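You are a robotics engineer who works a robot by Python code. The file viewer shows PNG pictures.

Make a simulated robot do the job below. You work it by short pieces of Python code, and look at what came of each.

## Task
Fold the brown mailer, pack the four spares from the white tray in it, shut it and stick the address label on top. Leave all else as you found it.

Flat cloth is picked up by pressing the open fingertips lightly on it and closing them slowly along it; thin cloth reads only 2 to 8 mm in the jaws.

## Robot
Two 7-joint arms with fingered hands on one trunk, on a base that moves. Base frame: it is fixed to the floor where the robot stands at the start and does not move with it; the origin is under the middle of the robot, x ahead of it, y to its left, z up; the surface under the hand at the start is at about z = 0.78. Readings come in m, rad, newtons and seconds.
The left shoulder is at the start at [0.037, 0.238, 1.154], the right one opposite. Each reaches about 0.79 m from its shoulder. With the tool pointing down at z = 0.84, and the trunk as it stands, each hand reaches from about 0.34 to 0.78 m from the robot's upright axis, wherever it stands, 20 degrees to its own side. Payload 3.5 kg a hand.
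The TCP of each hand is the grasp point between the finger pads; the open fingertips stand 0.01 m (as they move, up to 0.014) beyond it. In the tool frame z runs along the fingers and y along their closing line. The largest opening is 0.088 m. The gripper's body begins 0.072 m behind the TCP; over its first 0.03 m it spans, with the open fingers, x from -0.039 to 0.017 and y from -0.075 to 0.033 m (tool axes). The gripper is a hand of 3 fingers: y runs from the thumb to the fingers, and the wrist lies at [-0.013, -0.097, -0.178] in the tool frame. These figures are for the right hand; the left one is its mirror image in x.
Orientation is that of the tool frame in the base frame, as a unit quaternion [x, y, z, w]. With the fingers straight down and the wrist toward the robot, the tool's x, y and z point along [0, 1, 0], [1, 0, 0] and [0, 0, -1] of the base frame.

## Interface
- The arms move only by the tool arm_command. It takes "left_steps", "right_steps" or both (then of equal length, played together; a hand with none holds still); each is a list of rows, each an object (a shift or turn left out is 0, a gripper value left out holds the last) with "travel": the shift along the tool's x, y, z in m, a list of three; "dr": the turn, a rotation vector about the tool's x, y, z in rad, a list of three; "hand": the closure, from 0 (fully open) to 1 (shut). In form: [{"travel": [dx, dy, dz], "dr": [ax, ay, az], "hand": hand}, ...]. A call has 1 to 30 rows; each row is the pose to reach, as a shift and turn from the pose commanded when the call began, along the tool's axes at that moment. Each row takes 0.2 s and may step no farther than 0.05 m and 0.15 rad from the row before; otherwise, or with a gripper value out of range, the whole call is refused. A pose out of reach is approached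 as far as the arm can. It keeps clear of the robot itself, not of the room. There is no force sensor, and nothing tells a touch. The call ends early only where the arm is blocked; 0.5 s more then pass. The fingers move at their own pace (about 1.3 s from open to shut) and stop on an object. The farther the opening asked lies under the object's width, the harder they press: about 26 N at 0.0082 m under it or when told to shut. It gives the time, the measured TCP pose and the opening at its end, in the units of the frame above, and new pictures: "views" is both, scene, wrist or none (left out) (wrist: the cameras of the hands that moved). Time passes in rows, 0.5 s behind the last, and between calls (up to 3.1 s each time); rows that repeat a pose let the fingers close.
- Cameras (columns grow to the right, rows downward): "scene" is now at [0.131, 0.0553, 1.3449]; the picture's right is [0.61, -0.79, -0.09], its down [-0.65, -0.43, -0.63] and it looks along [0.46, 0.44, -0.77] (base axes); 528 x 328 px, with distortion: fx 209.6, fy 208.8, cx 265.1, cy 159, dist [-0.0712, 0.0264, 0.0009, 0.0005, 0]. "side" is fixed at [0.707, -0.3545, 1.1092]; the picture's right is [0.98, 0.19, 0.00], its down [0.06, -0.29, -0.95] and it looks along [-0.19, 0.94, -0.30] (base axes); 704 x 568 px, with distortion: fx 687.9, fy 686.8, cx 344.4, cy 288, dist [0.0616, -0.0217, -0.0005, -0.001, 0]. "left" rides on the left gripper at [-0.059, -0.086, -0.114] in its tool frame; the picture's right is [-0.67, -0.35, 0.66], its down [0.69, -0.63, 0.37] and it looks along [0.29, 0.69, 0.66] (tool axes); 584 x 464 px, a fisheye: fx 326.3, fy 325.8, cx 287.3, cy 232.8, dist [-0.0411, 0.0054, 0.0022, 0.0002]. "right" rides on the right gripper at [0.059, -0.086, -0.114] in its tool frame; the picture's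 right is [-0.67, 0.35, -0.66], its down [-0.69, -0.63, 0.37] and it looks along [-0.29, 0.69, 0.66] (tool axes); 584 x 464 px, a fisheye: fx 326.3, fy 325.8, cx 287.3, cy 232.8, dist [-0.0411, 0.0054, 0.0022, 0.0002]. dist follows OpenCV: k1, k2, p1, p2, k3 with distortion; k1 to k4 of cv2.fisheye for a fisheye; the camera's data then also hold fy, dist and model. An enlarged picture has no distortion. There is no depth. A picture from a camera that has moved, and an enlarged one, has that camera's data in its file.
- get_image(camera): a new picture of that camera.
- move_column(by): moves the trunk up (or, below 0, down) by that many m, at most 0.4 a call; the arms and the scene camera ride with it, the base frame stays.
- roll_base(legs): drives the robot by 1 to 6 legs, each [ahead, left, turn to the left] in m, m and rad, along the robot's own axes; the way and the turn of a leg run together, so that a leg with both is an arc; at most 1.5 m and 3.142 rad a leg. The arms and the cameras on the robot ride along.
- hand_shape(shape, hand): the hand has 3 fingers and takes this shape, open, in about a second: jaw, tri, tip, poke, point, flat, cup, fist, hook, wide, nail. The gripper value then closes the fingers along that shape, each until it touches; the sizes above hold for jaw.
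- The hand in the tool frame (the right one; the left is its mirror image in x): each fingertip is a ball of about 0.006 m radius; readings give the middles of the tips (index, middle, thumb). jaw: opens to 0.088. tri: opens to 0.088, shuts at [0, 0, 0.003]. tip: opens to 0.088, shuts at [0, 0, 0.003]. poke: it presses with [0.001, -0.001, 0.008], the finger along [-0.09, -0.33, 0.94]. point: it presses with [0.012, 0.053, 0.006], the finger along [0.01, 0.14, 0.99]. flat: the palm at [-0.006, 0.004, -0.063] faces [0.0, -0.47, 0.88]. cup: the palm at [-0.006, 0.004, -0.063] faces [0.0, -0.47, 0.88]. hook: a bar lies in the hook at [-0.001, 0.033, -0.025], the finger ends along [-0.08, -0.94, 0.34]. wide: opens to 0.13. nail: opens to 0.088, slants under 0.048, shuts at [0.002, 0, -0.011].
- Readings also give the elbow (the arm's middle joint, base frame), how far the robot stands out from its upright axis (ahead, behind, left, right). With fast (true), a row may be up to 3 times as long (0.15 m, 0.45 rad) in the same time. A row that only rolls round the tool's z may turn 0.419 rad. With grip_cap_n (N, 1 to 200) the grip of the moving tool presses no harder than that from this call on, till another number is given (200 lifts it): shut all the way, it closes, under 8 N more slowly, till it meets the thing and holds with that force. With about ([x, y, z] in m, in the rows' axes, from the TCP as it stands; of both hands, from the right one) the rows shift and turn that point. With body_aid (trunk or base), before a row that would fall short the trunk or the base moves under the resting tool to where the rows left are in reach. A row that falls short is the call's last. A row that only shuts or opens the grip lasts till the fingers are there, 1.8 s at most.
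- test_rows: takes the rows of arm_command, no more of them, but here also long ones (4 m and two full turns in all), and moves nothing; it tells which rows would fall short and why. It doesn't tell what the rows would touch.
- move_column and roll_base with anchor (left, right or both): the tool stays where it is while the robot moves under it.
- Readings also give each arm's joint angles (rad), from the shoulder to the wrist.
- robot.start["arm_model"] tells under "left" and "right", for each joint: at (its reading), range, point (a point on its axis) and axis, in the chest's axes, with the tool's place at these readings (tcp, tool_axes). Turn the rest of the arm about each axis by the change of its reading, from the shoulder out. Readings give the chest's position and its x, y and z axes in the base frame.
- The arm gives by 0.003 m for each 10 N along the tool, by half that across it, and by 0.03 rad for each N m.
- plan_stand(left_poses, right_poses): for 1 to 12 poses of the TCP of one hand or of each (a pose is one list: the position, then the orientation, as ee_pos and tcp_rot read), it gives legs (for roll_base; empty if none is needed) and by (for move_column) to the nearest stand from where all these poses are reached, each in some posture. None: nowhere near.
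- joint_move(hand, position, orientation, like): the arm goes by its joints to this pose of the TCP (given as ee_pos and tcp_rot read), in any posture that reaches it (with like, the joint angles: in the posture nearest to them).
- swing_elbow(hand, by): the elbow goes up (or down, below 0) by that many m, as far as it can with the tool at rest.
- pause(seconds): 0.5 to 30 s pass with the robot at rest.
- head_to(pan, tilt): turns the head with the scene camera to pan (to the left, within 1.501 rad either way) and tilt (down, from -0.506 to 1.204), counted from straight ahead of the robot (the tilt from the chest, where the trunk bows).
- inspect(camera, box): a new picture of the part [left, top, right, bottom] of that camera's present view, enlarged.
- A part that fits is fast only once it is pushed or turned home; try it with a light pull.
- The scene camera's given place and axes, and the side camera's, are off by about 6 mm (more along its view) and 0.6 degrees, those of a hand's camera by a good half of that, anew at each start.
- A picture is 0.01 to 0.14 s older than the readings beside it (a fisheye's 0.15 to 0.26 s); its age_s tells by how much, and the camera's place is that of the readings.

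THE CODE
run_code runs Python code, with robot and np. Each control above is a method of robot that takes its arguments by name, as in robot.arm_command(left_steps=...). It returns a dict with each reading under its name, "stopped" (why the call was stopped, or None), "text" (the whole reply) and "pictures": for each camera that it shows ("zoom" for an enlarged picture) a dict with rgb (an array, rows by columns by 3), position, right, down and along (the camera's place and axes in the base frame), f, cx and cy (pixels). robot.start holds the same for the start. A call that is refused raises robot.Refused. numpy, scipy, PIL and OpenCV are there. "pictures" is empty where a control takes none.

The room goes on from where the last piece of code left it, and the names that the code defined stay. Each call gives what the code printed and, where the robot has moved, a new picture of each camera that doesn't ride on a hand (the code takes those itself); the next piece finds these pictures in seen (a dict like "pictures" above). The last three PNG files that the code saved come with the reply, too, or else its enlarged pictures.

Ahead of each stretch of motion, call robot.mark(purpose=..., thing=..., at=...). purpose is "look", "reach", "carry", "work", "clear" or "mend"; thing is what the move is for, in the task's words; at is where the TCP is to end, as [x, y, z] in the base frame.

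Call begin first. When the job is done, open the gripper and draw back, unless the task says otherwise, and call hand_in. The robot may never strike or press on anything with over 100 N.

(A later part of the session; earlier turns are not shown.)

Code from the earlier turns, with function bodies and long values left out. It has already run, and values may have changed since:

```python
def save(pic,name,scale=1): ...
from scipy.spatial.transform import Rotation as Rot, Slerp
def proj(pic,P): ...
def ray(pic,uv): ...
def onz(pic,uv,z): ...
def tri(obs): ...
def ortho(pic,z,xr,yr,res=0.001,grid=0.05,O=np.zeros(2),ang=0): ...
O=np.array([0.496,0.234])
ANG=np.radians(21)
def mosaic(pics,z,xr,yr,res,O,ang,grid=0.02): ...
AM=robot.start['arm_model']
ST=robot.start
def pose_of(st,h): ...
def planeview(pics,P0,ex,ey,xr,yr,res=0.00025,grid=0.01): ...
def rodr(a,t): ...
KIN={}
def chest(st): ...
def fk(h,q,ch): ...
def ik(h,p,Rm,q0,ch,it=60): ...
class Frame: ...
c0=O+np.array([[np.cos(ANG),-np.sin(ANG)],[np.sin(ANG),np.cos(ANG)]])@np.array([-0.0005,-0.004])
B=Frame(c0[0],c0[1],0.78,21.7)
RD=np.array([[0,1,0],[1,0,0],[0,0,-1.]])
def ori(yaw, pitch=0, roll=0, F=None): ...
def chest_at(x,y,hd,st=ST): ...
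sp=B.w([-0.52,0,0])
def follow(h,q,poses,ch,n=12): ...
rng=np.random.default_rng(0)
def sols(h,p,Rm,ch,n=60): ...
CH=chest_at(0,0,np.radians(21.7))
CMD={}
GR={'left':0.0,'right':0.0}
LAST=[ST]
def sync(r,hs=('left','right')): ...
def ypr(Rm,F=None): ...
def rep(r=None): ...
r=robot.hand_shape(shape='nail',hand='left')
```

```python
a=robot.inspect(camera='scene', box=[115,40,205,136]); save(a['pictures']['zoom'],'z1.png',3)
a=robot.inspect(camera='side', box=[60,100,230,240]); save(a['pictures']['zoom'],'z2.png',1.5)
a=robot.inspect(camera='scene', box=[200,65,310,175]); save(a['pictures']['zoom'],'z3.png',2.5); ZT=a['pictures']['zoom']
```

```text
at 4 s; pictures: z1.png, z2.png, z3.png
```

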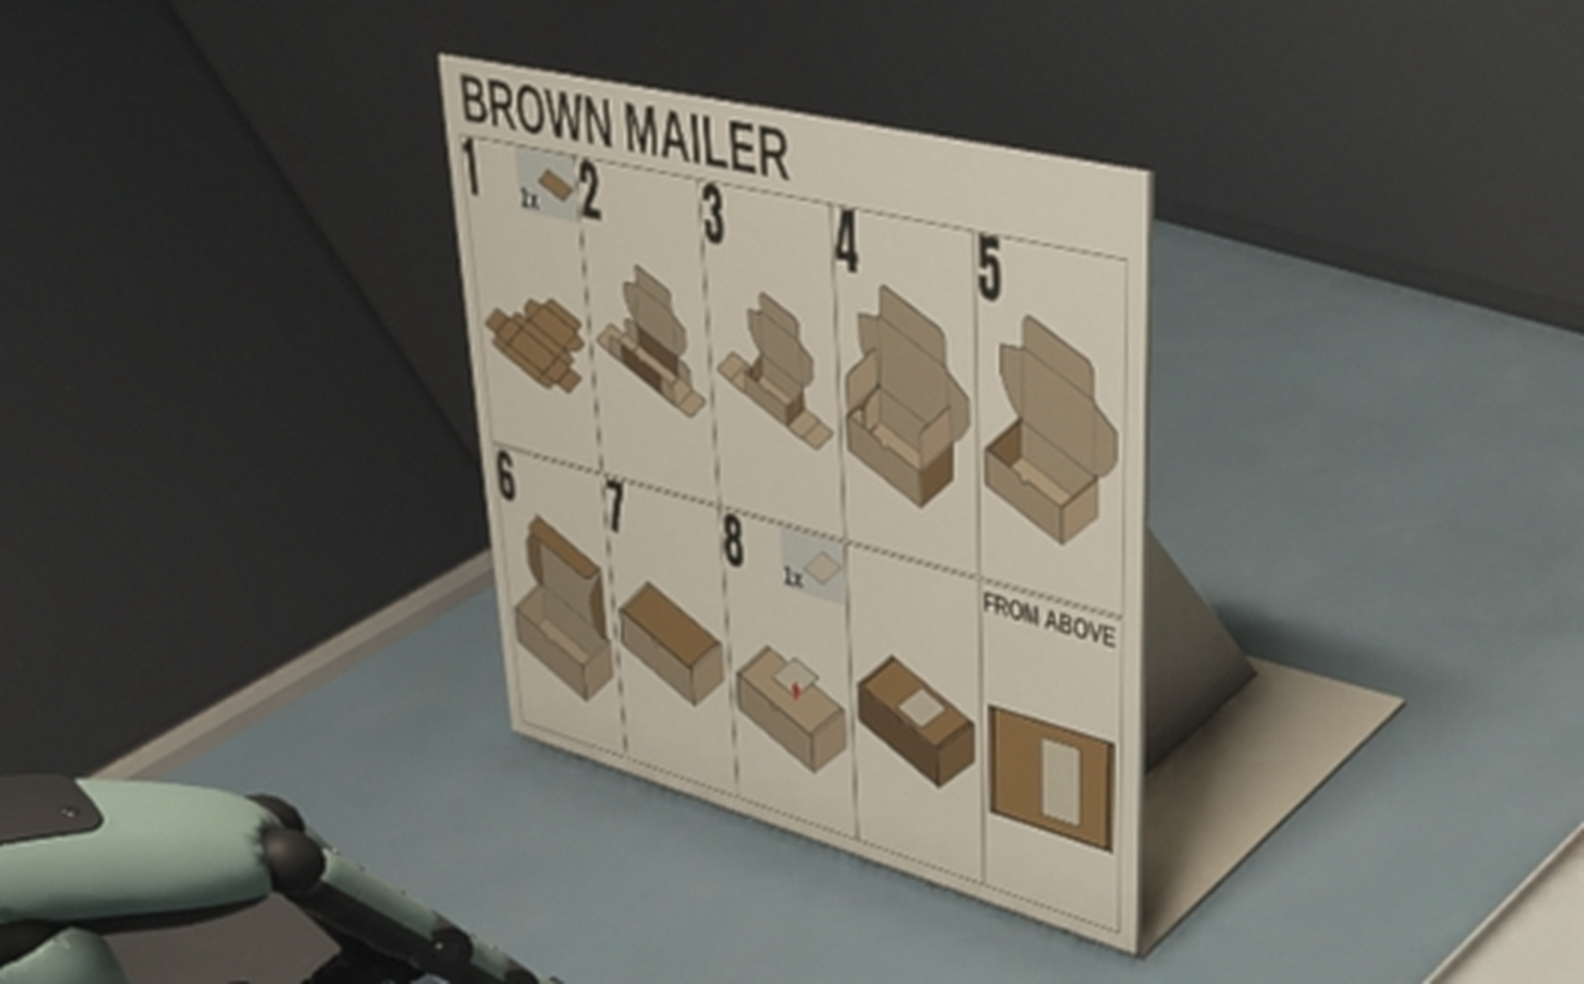

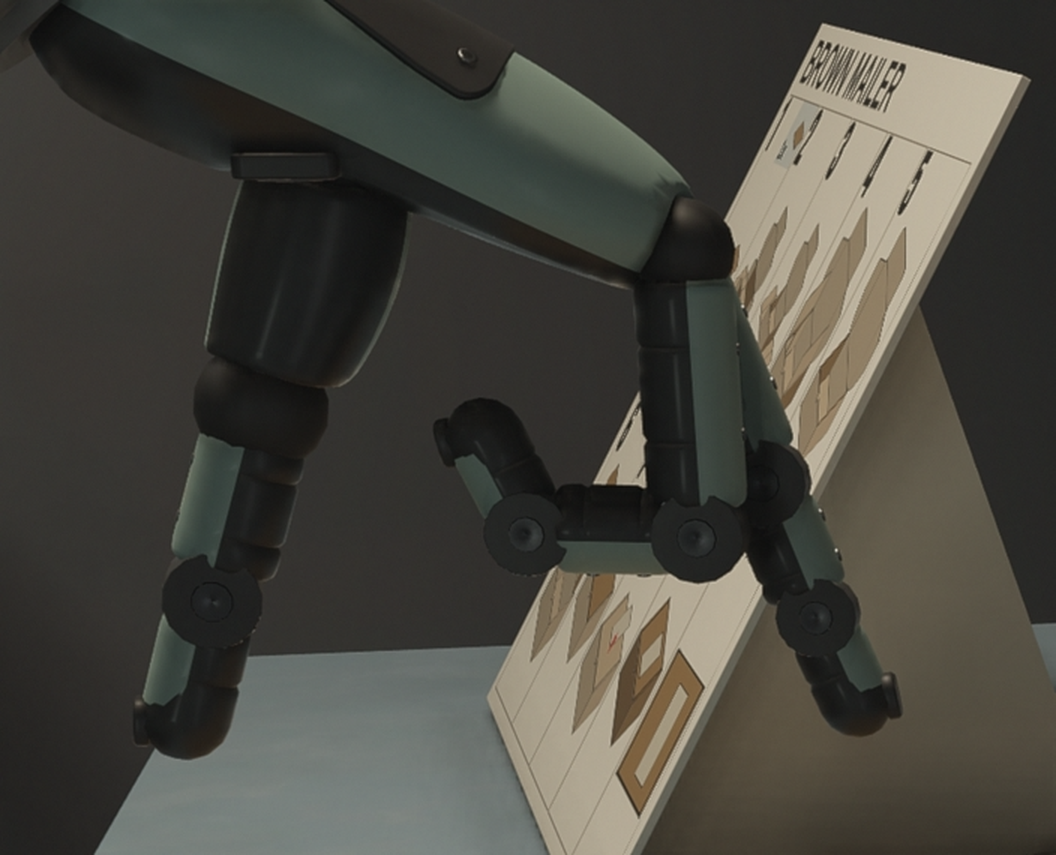

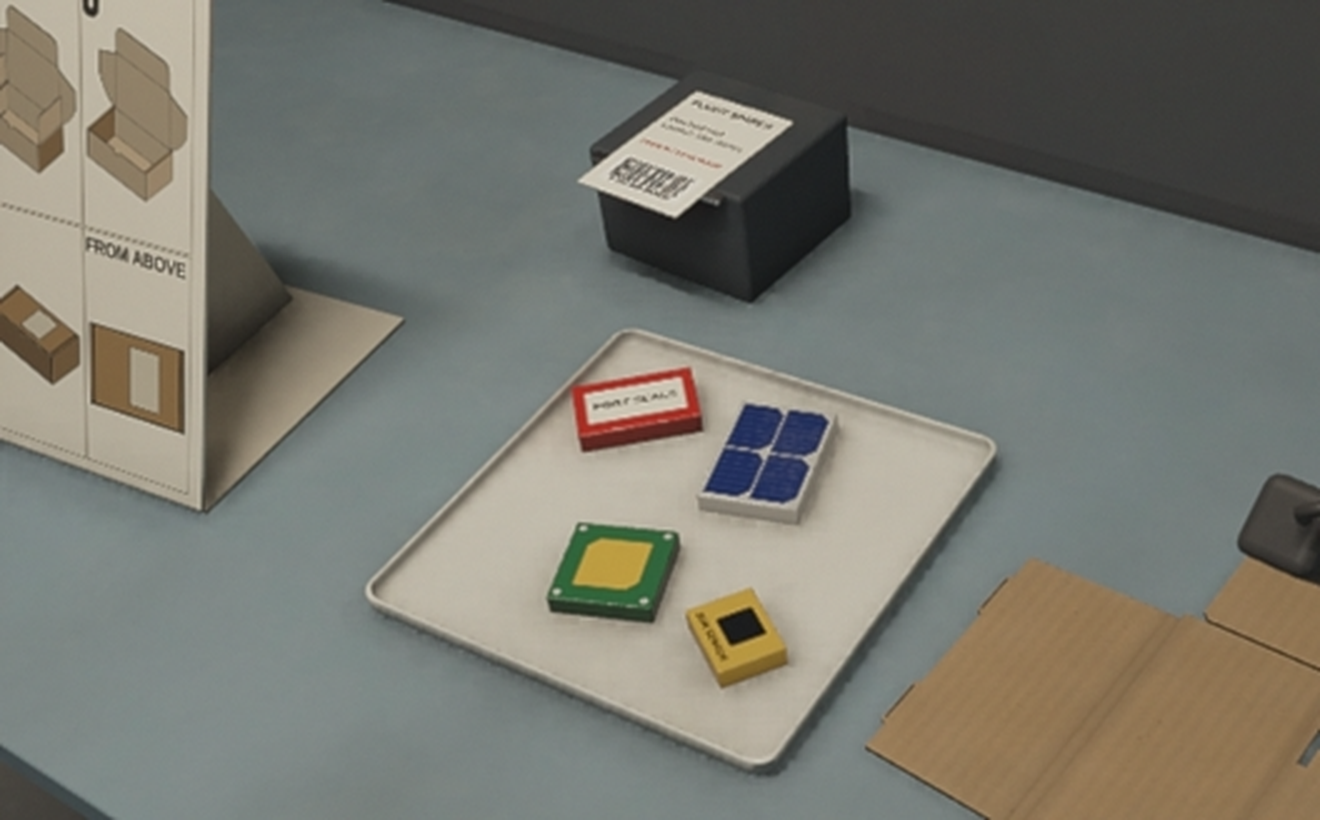

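```python
def quat(Rm): return Rot.from_matrix(Rm).as_quat().tolist()
def mkrows(h,poses):
    p0,R0_=CMD[h]; rows=[]
    for p,Rm,g in poses:
        rows.append({'travel':(R0_.T@(p-p0)).tolist(),'dr':Rot.from_matrix(R0_.T@Rm).as_rotvec().tolist(),'hand':float(np.clip(g,0,1))})
    return rows
def W(p=None,Rm=None,g=None,v=0.04,n=None,w=0.14):
    return dict(p=None if p is None else B.w(p),R=Rm,g=g,v=v,n=n,w=w)
def expand(ways):
    # ways: dict hand -> list of waypoints (equal length lists, None = hold)
    hs=list(ways); N=max(len(ways[h]) for h in hs); cur={h:(CMD[h][0],CMD[h][1],GR[h]) for h in hs}; out={h:[] for h in hs}
    for i in range(N):
        tg={}; n=1
        for h in hs:
            wp=ways[h][i] if i<len(ways[h]) else None
            if wp is None: tg[h]=cur[h]; continue
            t=(cur[h][0] if wp['p'] is None else wp['p'],cur[h][1] if wp['R'] is None else wp['R'],cur[h][2] if wp['g'] is None else wp['g']); tg[h]=t
            d=np.linalg.norm(t[0]-cur[h][0]); a=Rot.from_matrix(t[1]@cur[h][1].T).magnitude()
            n=max(n,int(np.ceil(d/wp['v']-1e-6)),int(np.ceil(a/wp['w']-1e-6)),wp['n'] or 1)
        for h in hs:
            rv=Rot.from_matrix(tg[h][1]@cur[h][1].T).as_rotvec()
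            for s in np.linspace(0,1,n+1)[1:]:
                out[h].append((cur[h][0]+s*(tg[h][0]-cur[h][0]),Rot.from_rotvec(rv*s).as_matrix()@cur[h][1],cur[h][2]+s*(tg[h][2]-cur[h][2])))
            cur[h]=tg[h]
    return out
def test(**ways):
    ex=expand(ways); kw={}
    for h in ex:
        P=ex[h]
        if len(P)>30: P=[P[int(round(i))] for i in np.linspace(0,len(P)-1,30)]
        kw[h+'_steps']=mkrows(h,P)
    r=robot.test_rows(**kw); print('TEST rows',len(ex[h]),r['text']); return r
def play(ex,**kw):
    N=len(next(iter(ex.values()))); r=None
    k=int(np.ceil(N/30)); cuts=np.linspace(0,N,k+1).round().astype(int)
    for a,b in zip(cuts[:-1],cuts[1:]):
        args={h+'_steps':mkrows(h,ex[h][a:b]) for h in ex}
        r=robot.arm_command(**args,**kw); LAST[0]=r
        for h in ex: CMD[h]=ex[h][b-1][:2]; GR[h]=ex[h][b-1][2]
        if r.get('stopped'):
            print(r['text']); sync(r,tuple(ex)); break
    rep(r); return r
def go(left=None,right=None,**kw):
    ways={h:w for h,w in (('left',left),('right',right)) if w}
    return play(expand(ways),**kw)
def mark(purpose,thing,at): robot.mark(purpose=purpose,thing=thing,at=B.w(at).tolist())
CH=chest(LAST[0])
tp=[-0.15,-0.09,0.10]
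q,e=ik('right',B.w(tp),ori(0,20),[0.6,0.55,-1.2,2.13,0.25,-1.9,2.0],CH); print(q,e)
mark('reach','front wall of the mailer',tp)
r=robot.joint_move(hand='right',position=B.w(tp).tolist(),orientation=quat(ori(0,20)),like=q.tolist()); LAST[0]=r
CMD['right']=(B.w(tp),ori(0,20)); rep(r)
r=robot.head_to(pan=0.0,tilt=0.8); LAST[0]=r; print(r['text'])
```

```text
[ 0.57867047  0.45493304 -0.99026904  2.35553079  0.47442235 -2.240815
  1.91521145] 3.396428091812489e-06
left B [-396.3  543.8  238.3] ypr [ 0.5 -0.2 -0.1] err [-0.3 -0.1  0.1] [0. 0. 0.] gap 0.0858 q [-0.94  0.82  1.38  2.07  2.25 -1.64  0.09]
    tipsB [[-348.4, 544.1, 235.5], [-399.0, 551.6, 278.2], [-445.1, 542.9, 237.5]] tool [[-0.1, 47.9, 2.6], [7.8, -2.8, -39.9], [-0.5, -48.8, 1.0]]
right B [-149.8  -89.5  100.3] ypr [ 0.2 20.  -0.2] err [0.2 0.5 0.3] [-0.2 -0.   0.2] gap 0.086 q [ 0.61  0.48 -1.02  2.36  0.51 -2.26  1.96]
    tipsB [[-103.0, -89.4, 114.7], [-166.3, -96.0, 136.7], [-196.1, -89.7, 82.9]] tool [[-0.2, 48.9, 2.5], [-6.6, -3.1, -39.8], [0.0, -49.5, 0.5]]
clock: 9.2
left_ee_pos: [-0.0723, 0.5889, 1.0183]
left_tcp_rot: [0.558, 0.83, -0.002, 0.0]
left_finger_gap: 0.0858
left_shape: nail
left_fingertips: [[-0.0001, 0.0479, 0.0026], [0.0078, -0.0028, -0.0399], [-0.0005, -0.0488, 0.001]]
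left_joint angles: [-0.944, 0.815, 1.381, 2.07, 2.25, -1.639, 0.087]
left_elbow: [-0.3255, 0.3503, 1.0919]
right_ee_pos: [0.3908, 0.0917, 0.8803]
right_tcp_rot: [0.551, 0.816, 0.143, 0.099]
right_finger_gap: 0.086
right_shape: nail
right_fingertips: [[-0.0002, 0.0489, 0.0025], [-0.0066, -0.0031, -0.0398], [0.0, -0.0495, 0.0005]]
right_joint angles: [0.606, 0.482, -1.016, 2.363, 0.506, -2.258, 1.963]
right_elbow: [0.3271, -0.2308, 0.902]
trunk travel left (down, up): [-0.225, 0.23]
robot x, y, heading: [-0.0021, 0.0013, 0.392]
stands out: [0.451, 0.265, 0.639, 0.408]
chest position: [0.0117, 0.0058, 1.1483]
chest axes: [[0.9174, 0.3725, -0.1398], [-0.3764, 0.9265, -0.0013], [0.1291, 0.0538, 0.9902]]
head pan, tilt: [0.0, 0.799]
at 9 s; pictures: scene, side
```

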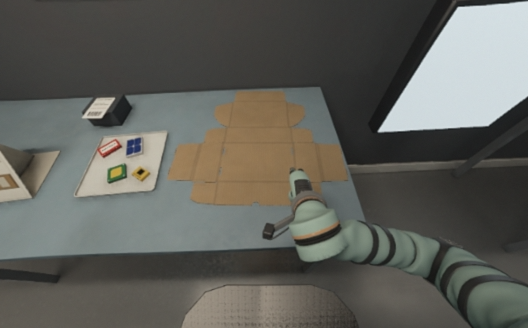

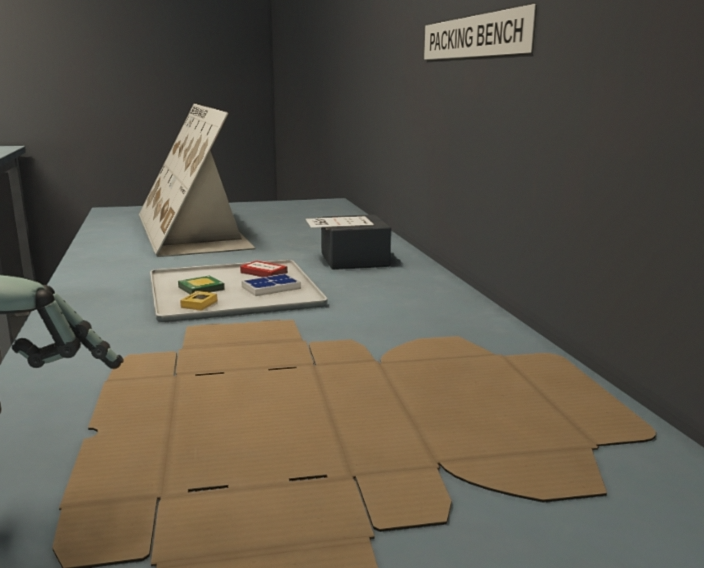

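```python
wl=[W([-0.10,0.18,0.14],ori(-62,0),v=0.048),W([0,0.035,0.032],ori(-90,0),v=0.04)]
wr=[W([-0.148,-0.085,0.06],ori(0,20),g=0.4),W([-0.147,-0.08,0.025],ori(0,20),g=0.56)]
t=test(left=wl,right=wr)
```

```text
TEST rows 16 every row is in reach
left fingertips at the last pose, as now bent (base frame): [[0.501, 0.216, 0.811], [0.489, 0.266, 0.854], [0.465, 0.307, 0.813]]
right fingertips at the last pose, as now bent (base frame): [[0.433, 0.118, 0.82], [0.377, 0.089, 0.842], [0.347, 0.084, 0.787]]
at 9 s; pictures: scene, side
```

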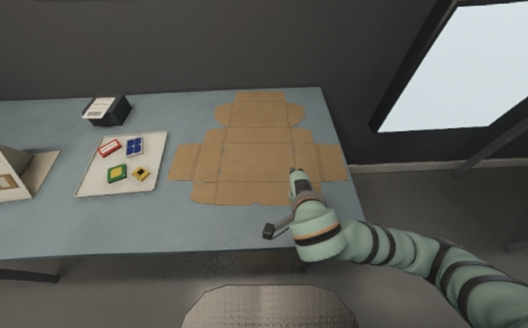

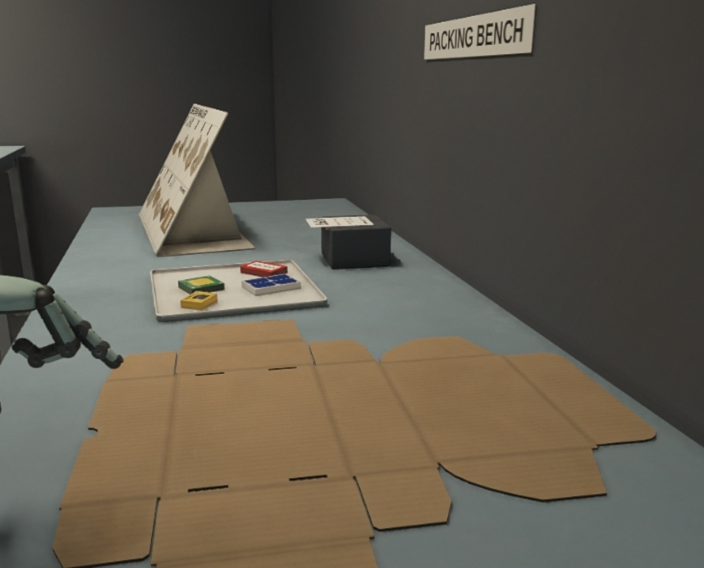

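```python
mark('reach','floor and front wall of the mailer',[0,0.035,0.032])
r=go(left=wl,right=wr)
def zoom(cam,P,half,name=None,scale=1.5,gamma=0.7):
    pic=robot.get_image(camera=cam)['pictures'][cam]; uv=proj(pic,P); h,w=pic['rgb'].shape[:2]
    hw=half; hh=half*h/w
    cx=np.clip(uv[0],hw,w-hw); cy=np.clip(uv[1],hh,h-hh)
    z=robot.inspect(camera=cam,box=[float(cx-hw),float(cy-hh),float(cx+hw),float(cy+hh)])['pictures']['zoom']
    if name:
        im=(255*(z['rgb']/255.)**gamma).astype(np.uint8); save({'rgb':im},name,scale)
    return z
z1=zoom('side',B.w([-0.15,-0.08,0.02]),60,'z1.png')
L1=robot.get_image(camera='left')['pictures']['left']; R1=robot.get_image(camera='right')['pictures']['right']
save(L1,'L.png',2); save(R1,'R.png',2)
```

```text
left B [-1.6 35.2 31.9] ypr [-89.9  -0.1  -0.1] err [-1.6  0.2 -0.1] [0.1 0.1 0.1] gap 0.0858 q [ 1.    0.47 -0.68  1.2   1.83 -1.52 -0.55]
    tipsB [[-1.6, -12.7, 29.2], [6.3, 37.9, 71.8], [-2.1, 84.0, 31.0]] tool [[-0.1, 47.9, 2.6], [7.8, -2.8, -39.9], [-0.5, -48.8, 1.0]]
right B [-145.6  -82.5   26. ] ypr [ 0.2 20.1 -0.1] err [ 1.4 -2.5  1. ] [-0.1 -0.1  0.2] gap 0.0403 q [ 0.63  0.53 -1.21  2.18  0.3  -2.02  2.06]
    tipsB [[-126.2, -82.0, 44.6], [-162.1, -89.1, 62.3], [-173.8, -82.4, 27.3]] tool [[0.4, 24.6, -10.8], [-6.6, -3.1, -39.8], [0.2, -26.1, -10.9]]
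at 13 s; pictures: scene, side, z1.png, L.png, R.png
```

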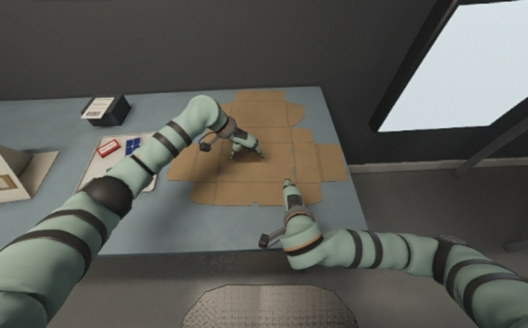

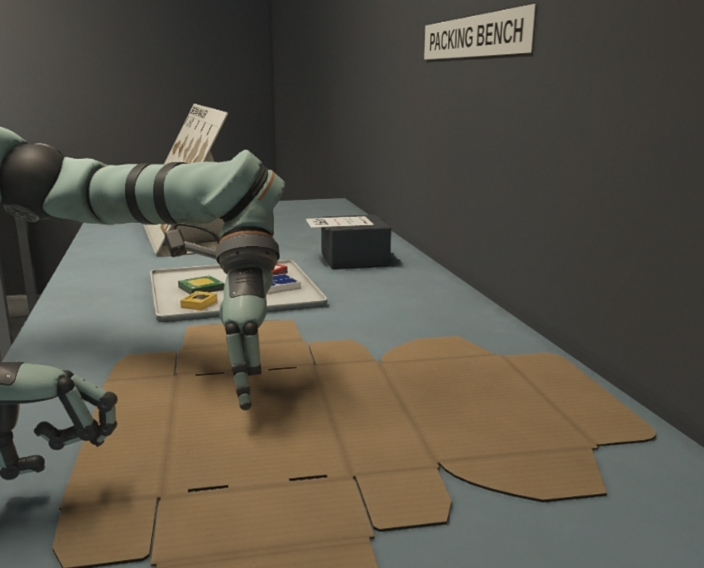

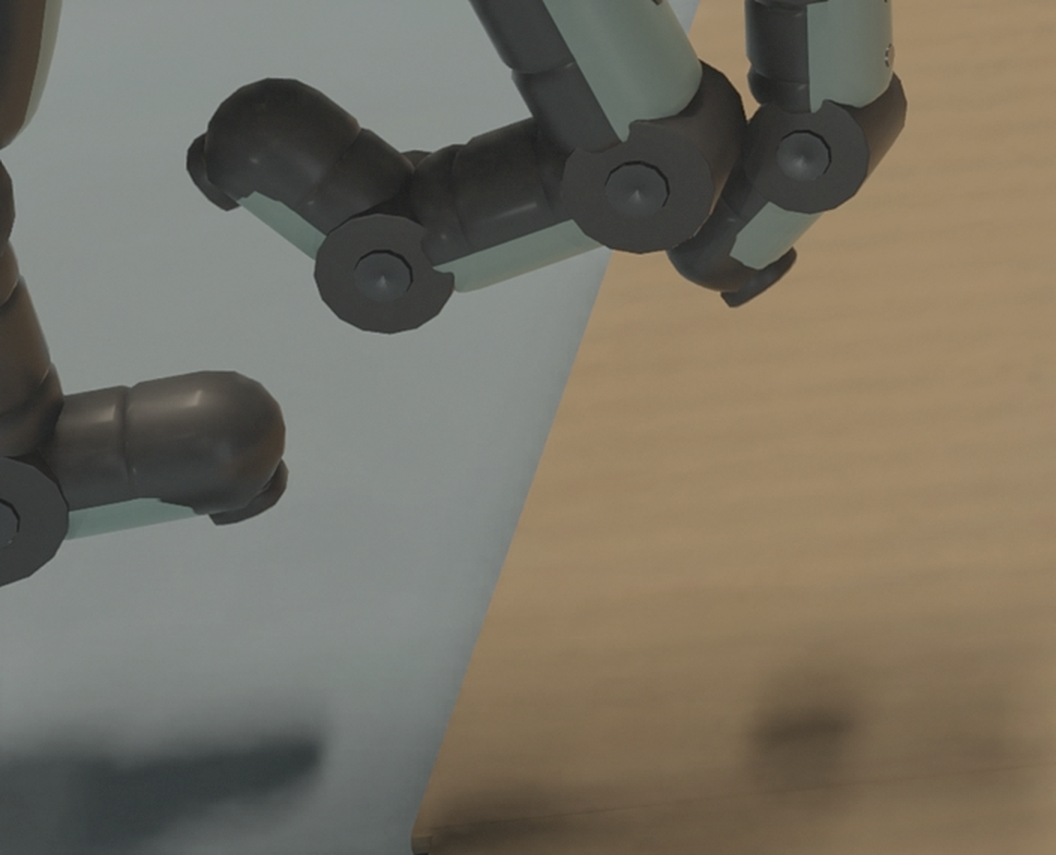

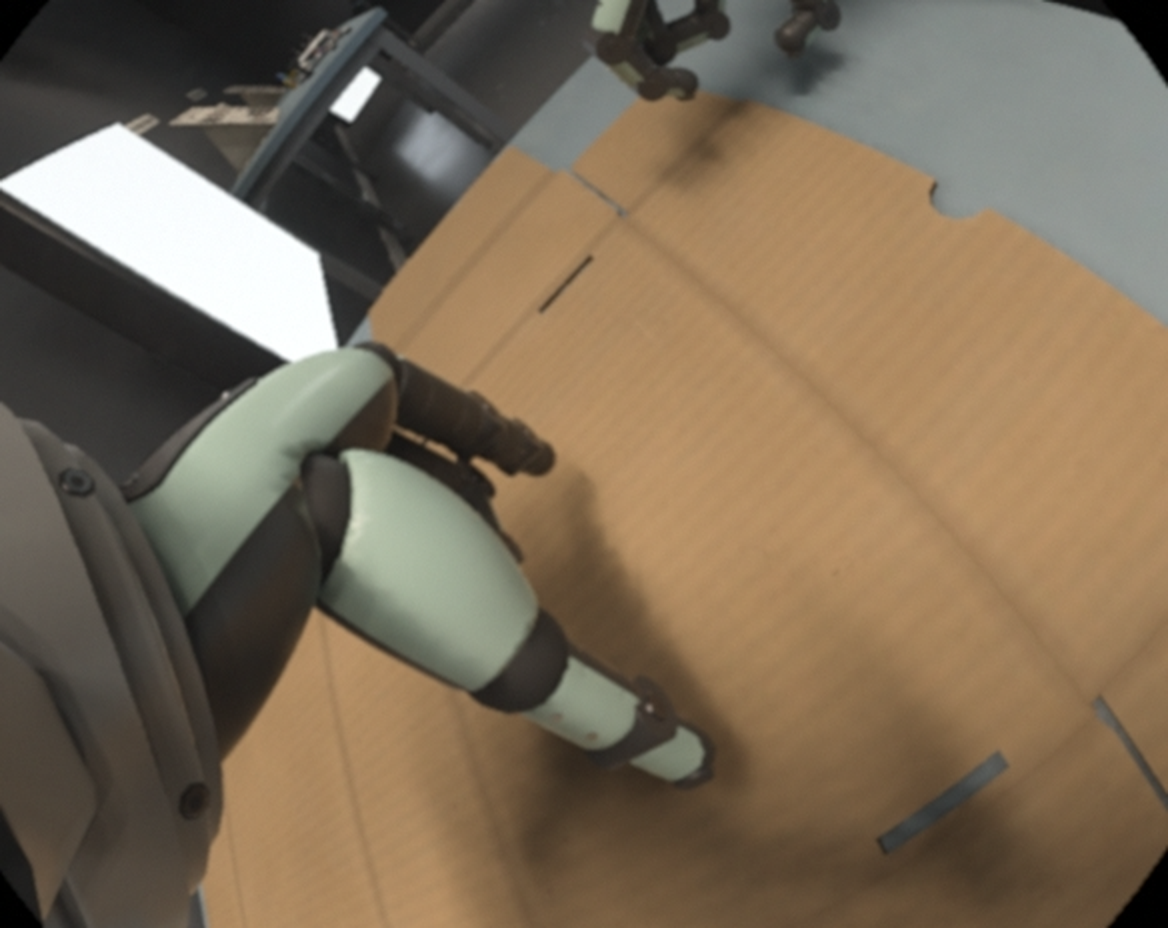

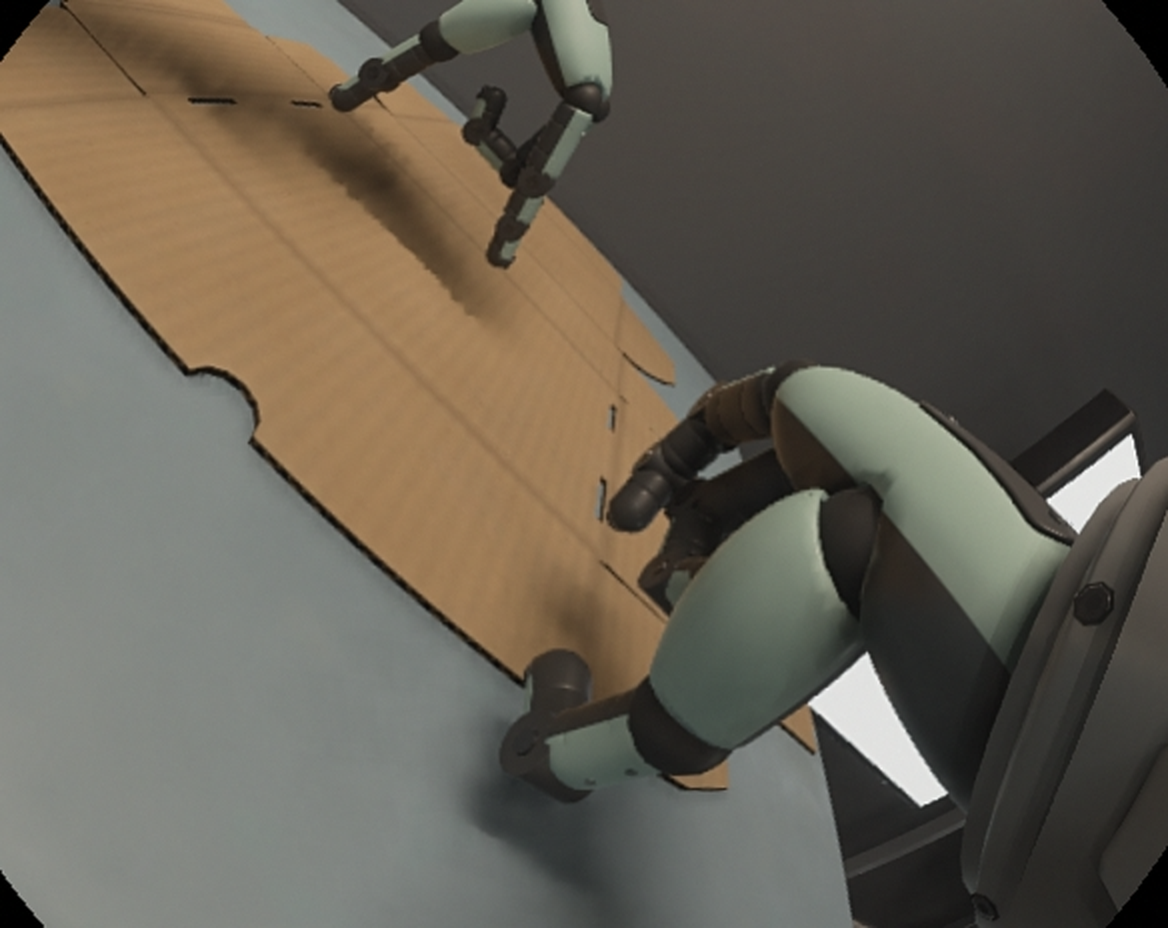

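```python
r=robot.get_image(camera='side'); LAST[0]=r if 'right_ee_pos' in r else LAST[0]; rep()
p,Q=pose_of(LAST[0],'right'); M=Q.as_matrix()
zs=zoom('side',p+M@[0,-0.01,-0.02],62)
planeview([zs],p,M[:,1],M[:,2],(-0.06,0.05),(-0.05,0.02),res=0.0001,grid=0.005).save('h1.png')
zl=zoom('left',p+M@[0,-0.01,-0.015],50)
planeview([zl],p,M[:,1],M[:,2],(-0.06,0.05),(-0.05,0.02),res=0.0001,grid=0.005).save('h2.png')
zr=zoom('right',p+M@[0,-0.0,-0.01],110,'z3.png',2)
```

```text
left B [-1.6 35.2 31.9] ypr [-89.9  -0.1  -0.1] err [-1.6  0.2 -0.1] [0.1 0.1 0.1] gap 0.0858 q [ 1.    0.47 -0.68  1.2   1.83 -1.52 -0.55]
    tipsB [[-1.6, -12.7, 29.2], [6.3, 37.9, 71.8], [-2.1, 84.0, 31.0]] tool [[-0.1, 47.9, 2.6], [7.8, -2.8, -39.9], [-0.5, -48.8, 1.0]]
right B [-145.6  -82.5   26. ] ypr [ 0.2 20.1 -0.1] err [ 1.4 -2.5  1. ] [-0.1 -0.1  0.2] gap 0.0403 q [ 0.63  0.53 -1.21  2.18  0.3  -2.02  2.06]
    tipsB [[-126.2, -82.0, 44.6], [-162.1, -89.1, 62.3], [-173.8, -82.4, 27.3]] tool [[0.4, 24.6, -10.8], [-6.6, -3.1, -39.8], [0.2, -26.1, -10.9]]
at 13 s; pictures: h1.png, h2.png, z3.png
```

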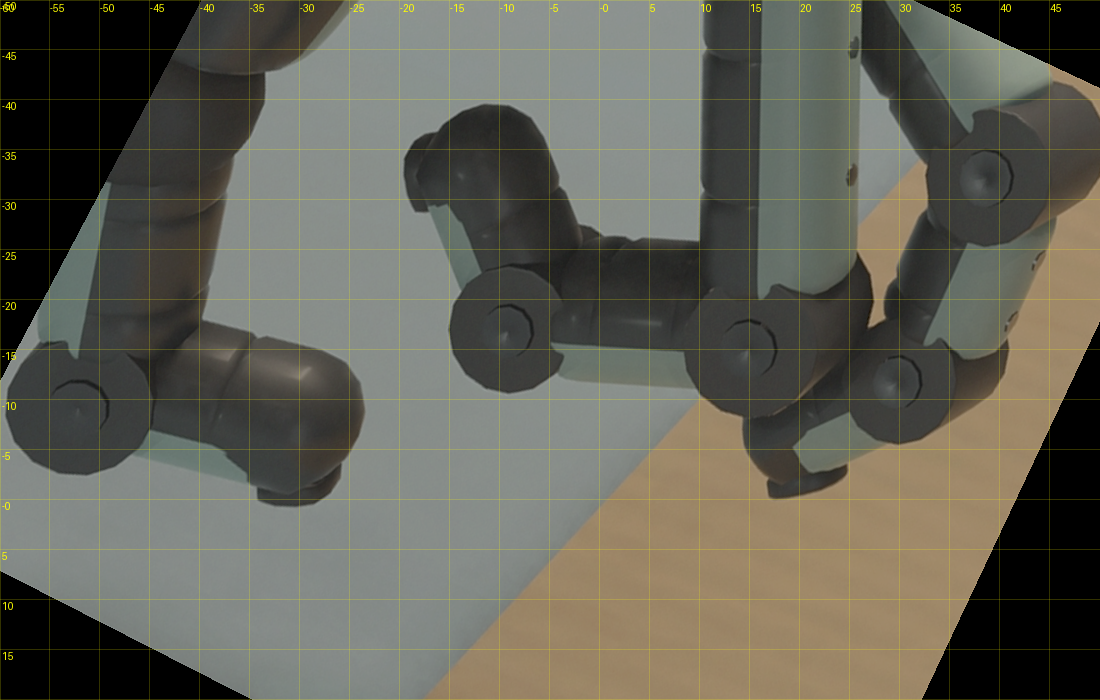

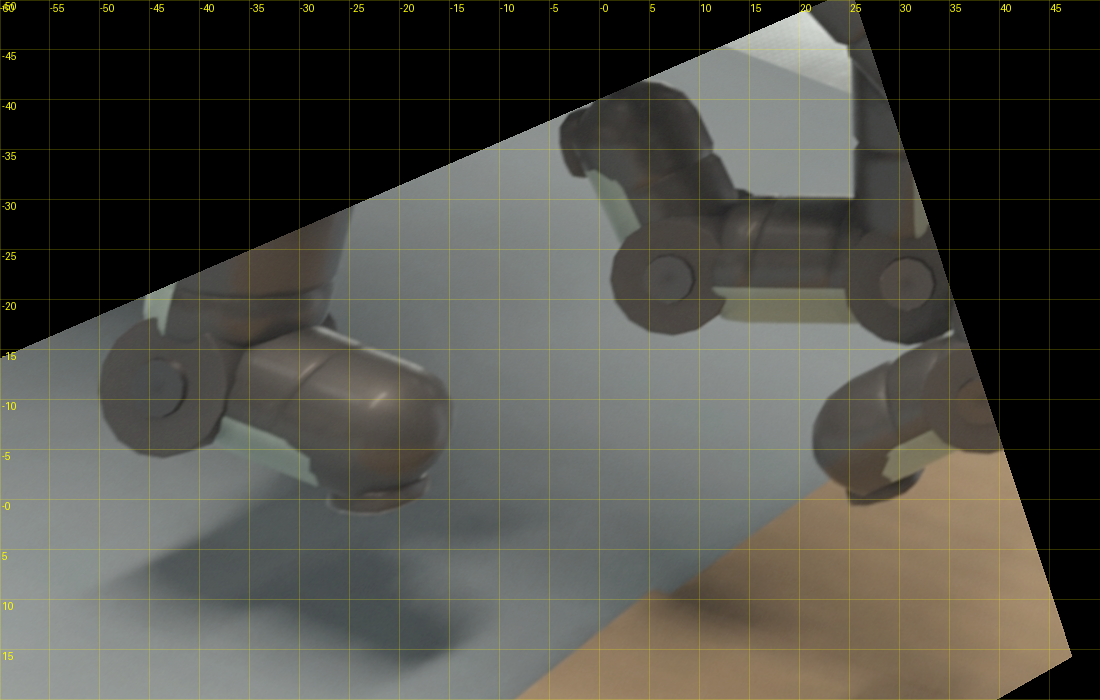

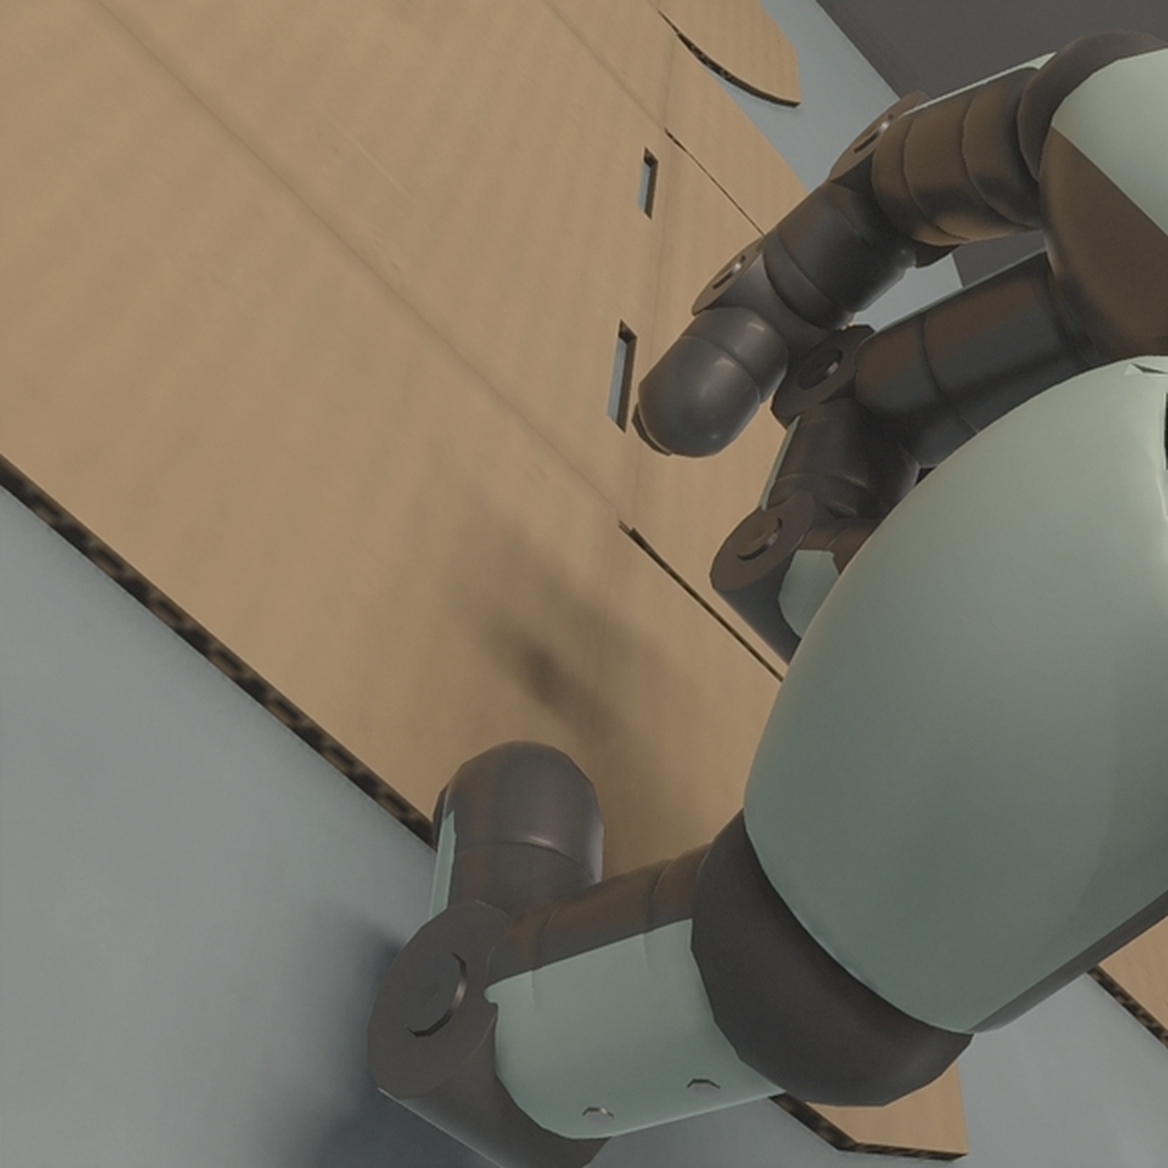

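```python
def tiles(cam,boxes): return [robot.inspect(camera=cam,box=b)['pictures']['zoom'] for b in boxes]
TL=tiles('left',[[230,0,480,230],[380,60,584,270],[370,260,584,464]])
TR=tiles('right',[[0,0,220,200],[40,130,290,360],[220,140,400,330]])
mosaic([L1]+TL,0.783,(-0.18,0.1),(-0.2,0.2),0.0003,B.o[:2],np.radians(B.deg),0.01).save('o1.png')
mosaic([R1]+TR,0.783,(-0.18,0.1),(-0.2,0.2),0.0003,B.o[:2],np.radians(B.deg),0.01).save('o2.png')
print(B.b(L1['position']),B.b(R1['position']))
```

```text
[-0.06208693  0.1197568   0.145     ] [-0.26635842 -0.02357181  0.1028    ]
at 13 s; pictures: o1.png, o2.png
```

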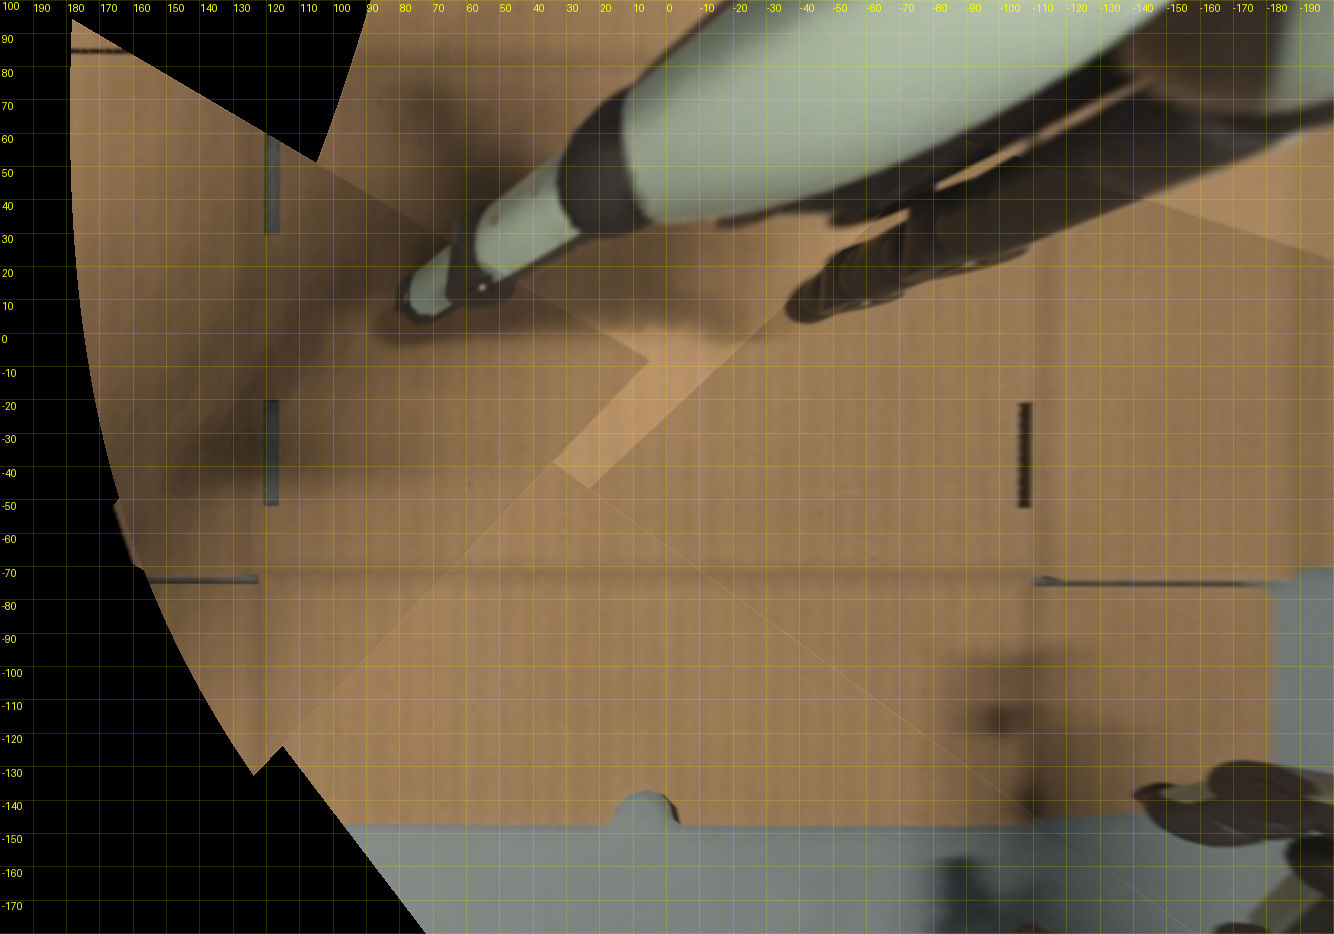

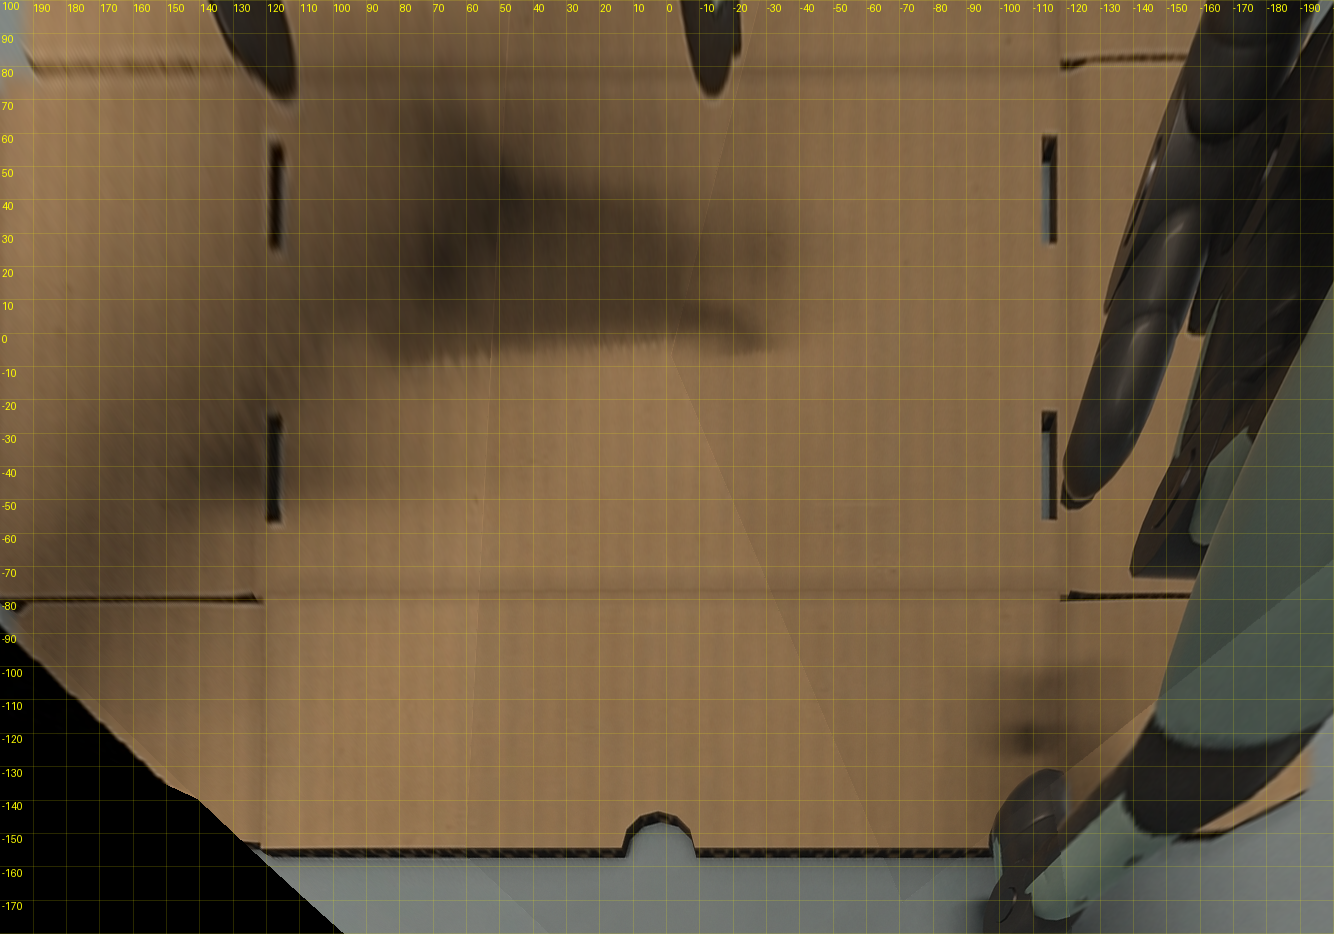

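```python
def at(tip,Rm,off):  # TCP (box frame) that puts tool point off at box point tip
    return np.asarray(tip,float)-B.R.T@Rm@np.asarray(off,float)
TH=np.array([0.0002,-0.0261,-0.0109])
mark('reach','floor and front wall of the mailer',at([-0.166,-0.08,0.0125],ori(0,5),TH))
r=go(left=[W([0,0.035,0.016],ori(-90,-0.9),v=0.01),W([0,0.035,0.009],v=0.003)],
     right=[W(at([-0.168,-0.08,0.018],ori(0,5),TH),ori(0,5)),W(at([-0.166,-0.08,0.0125],ori(0,5),TH))])
z1=zoom('side',B.w([-0.15,-0.08,0.01]),60,'z1.png')
z2=zoom('right',B.w([0,0.03,0.01]),90,'z2.png')
```

```text
left B [ 0.1 33.7 10. ] ypr [-89.9  -0.8   0.2] err [ 0.1 -1.3  1. ] [-0.1 -0.2  0.1] gap 0.0882 q [ 0.99  0.44 -0.68  1.14  1.8  -1.49 -0.6 ]
    tipsB [[0.1, -15.9, 7.3], [7.8, 35.9, 50.0], [-0.5, 82.5, 9.7]] tool [[-0.1, 49.6, 2.0], [7.8, -2.8, -39.9], [-0.5, -48.8, 1.0]]
right B [-138.9  -80.2    3.7] ypr [0.1 5.1 0.3] err [ 0.2 -0.  -0.2] [ 0.3 -0.1  0.1] gap 0.0404 q [ 0.65  0.5  -1.06  2.09  0.63 -2.    1.96]
    tipsB [[-115.3, -79.8, 16.6], [-145.5, -87.0, 43.0], [-165.8, -80.1, 12.2]] tool [[0.4, 24.6, -10.8], [-6.6, -3.1, -39.8], [0.2, -26.1, -10.9]]
at 15 s; pictures: scene, side, z1.png, z2.png
```

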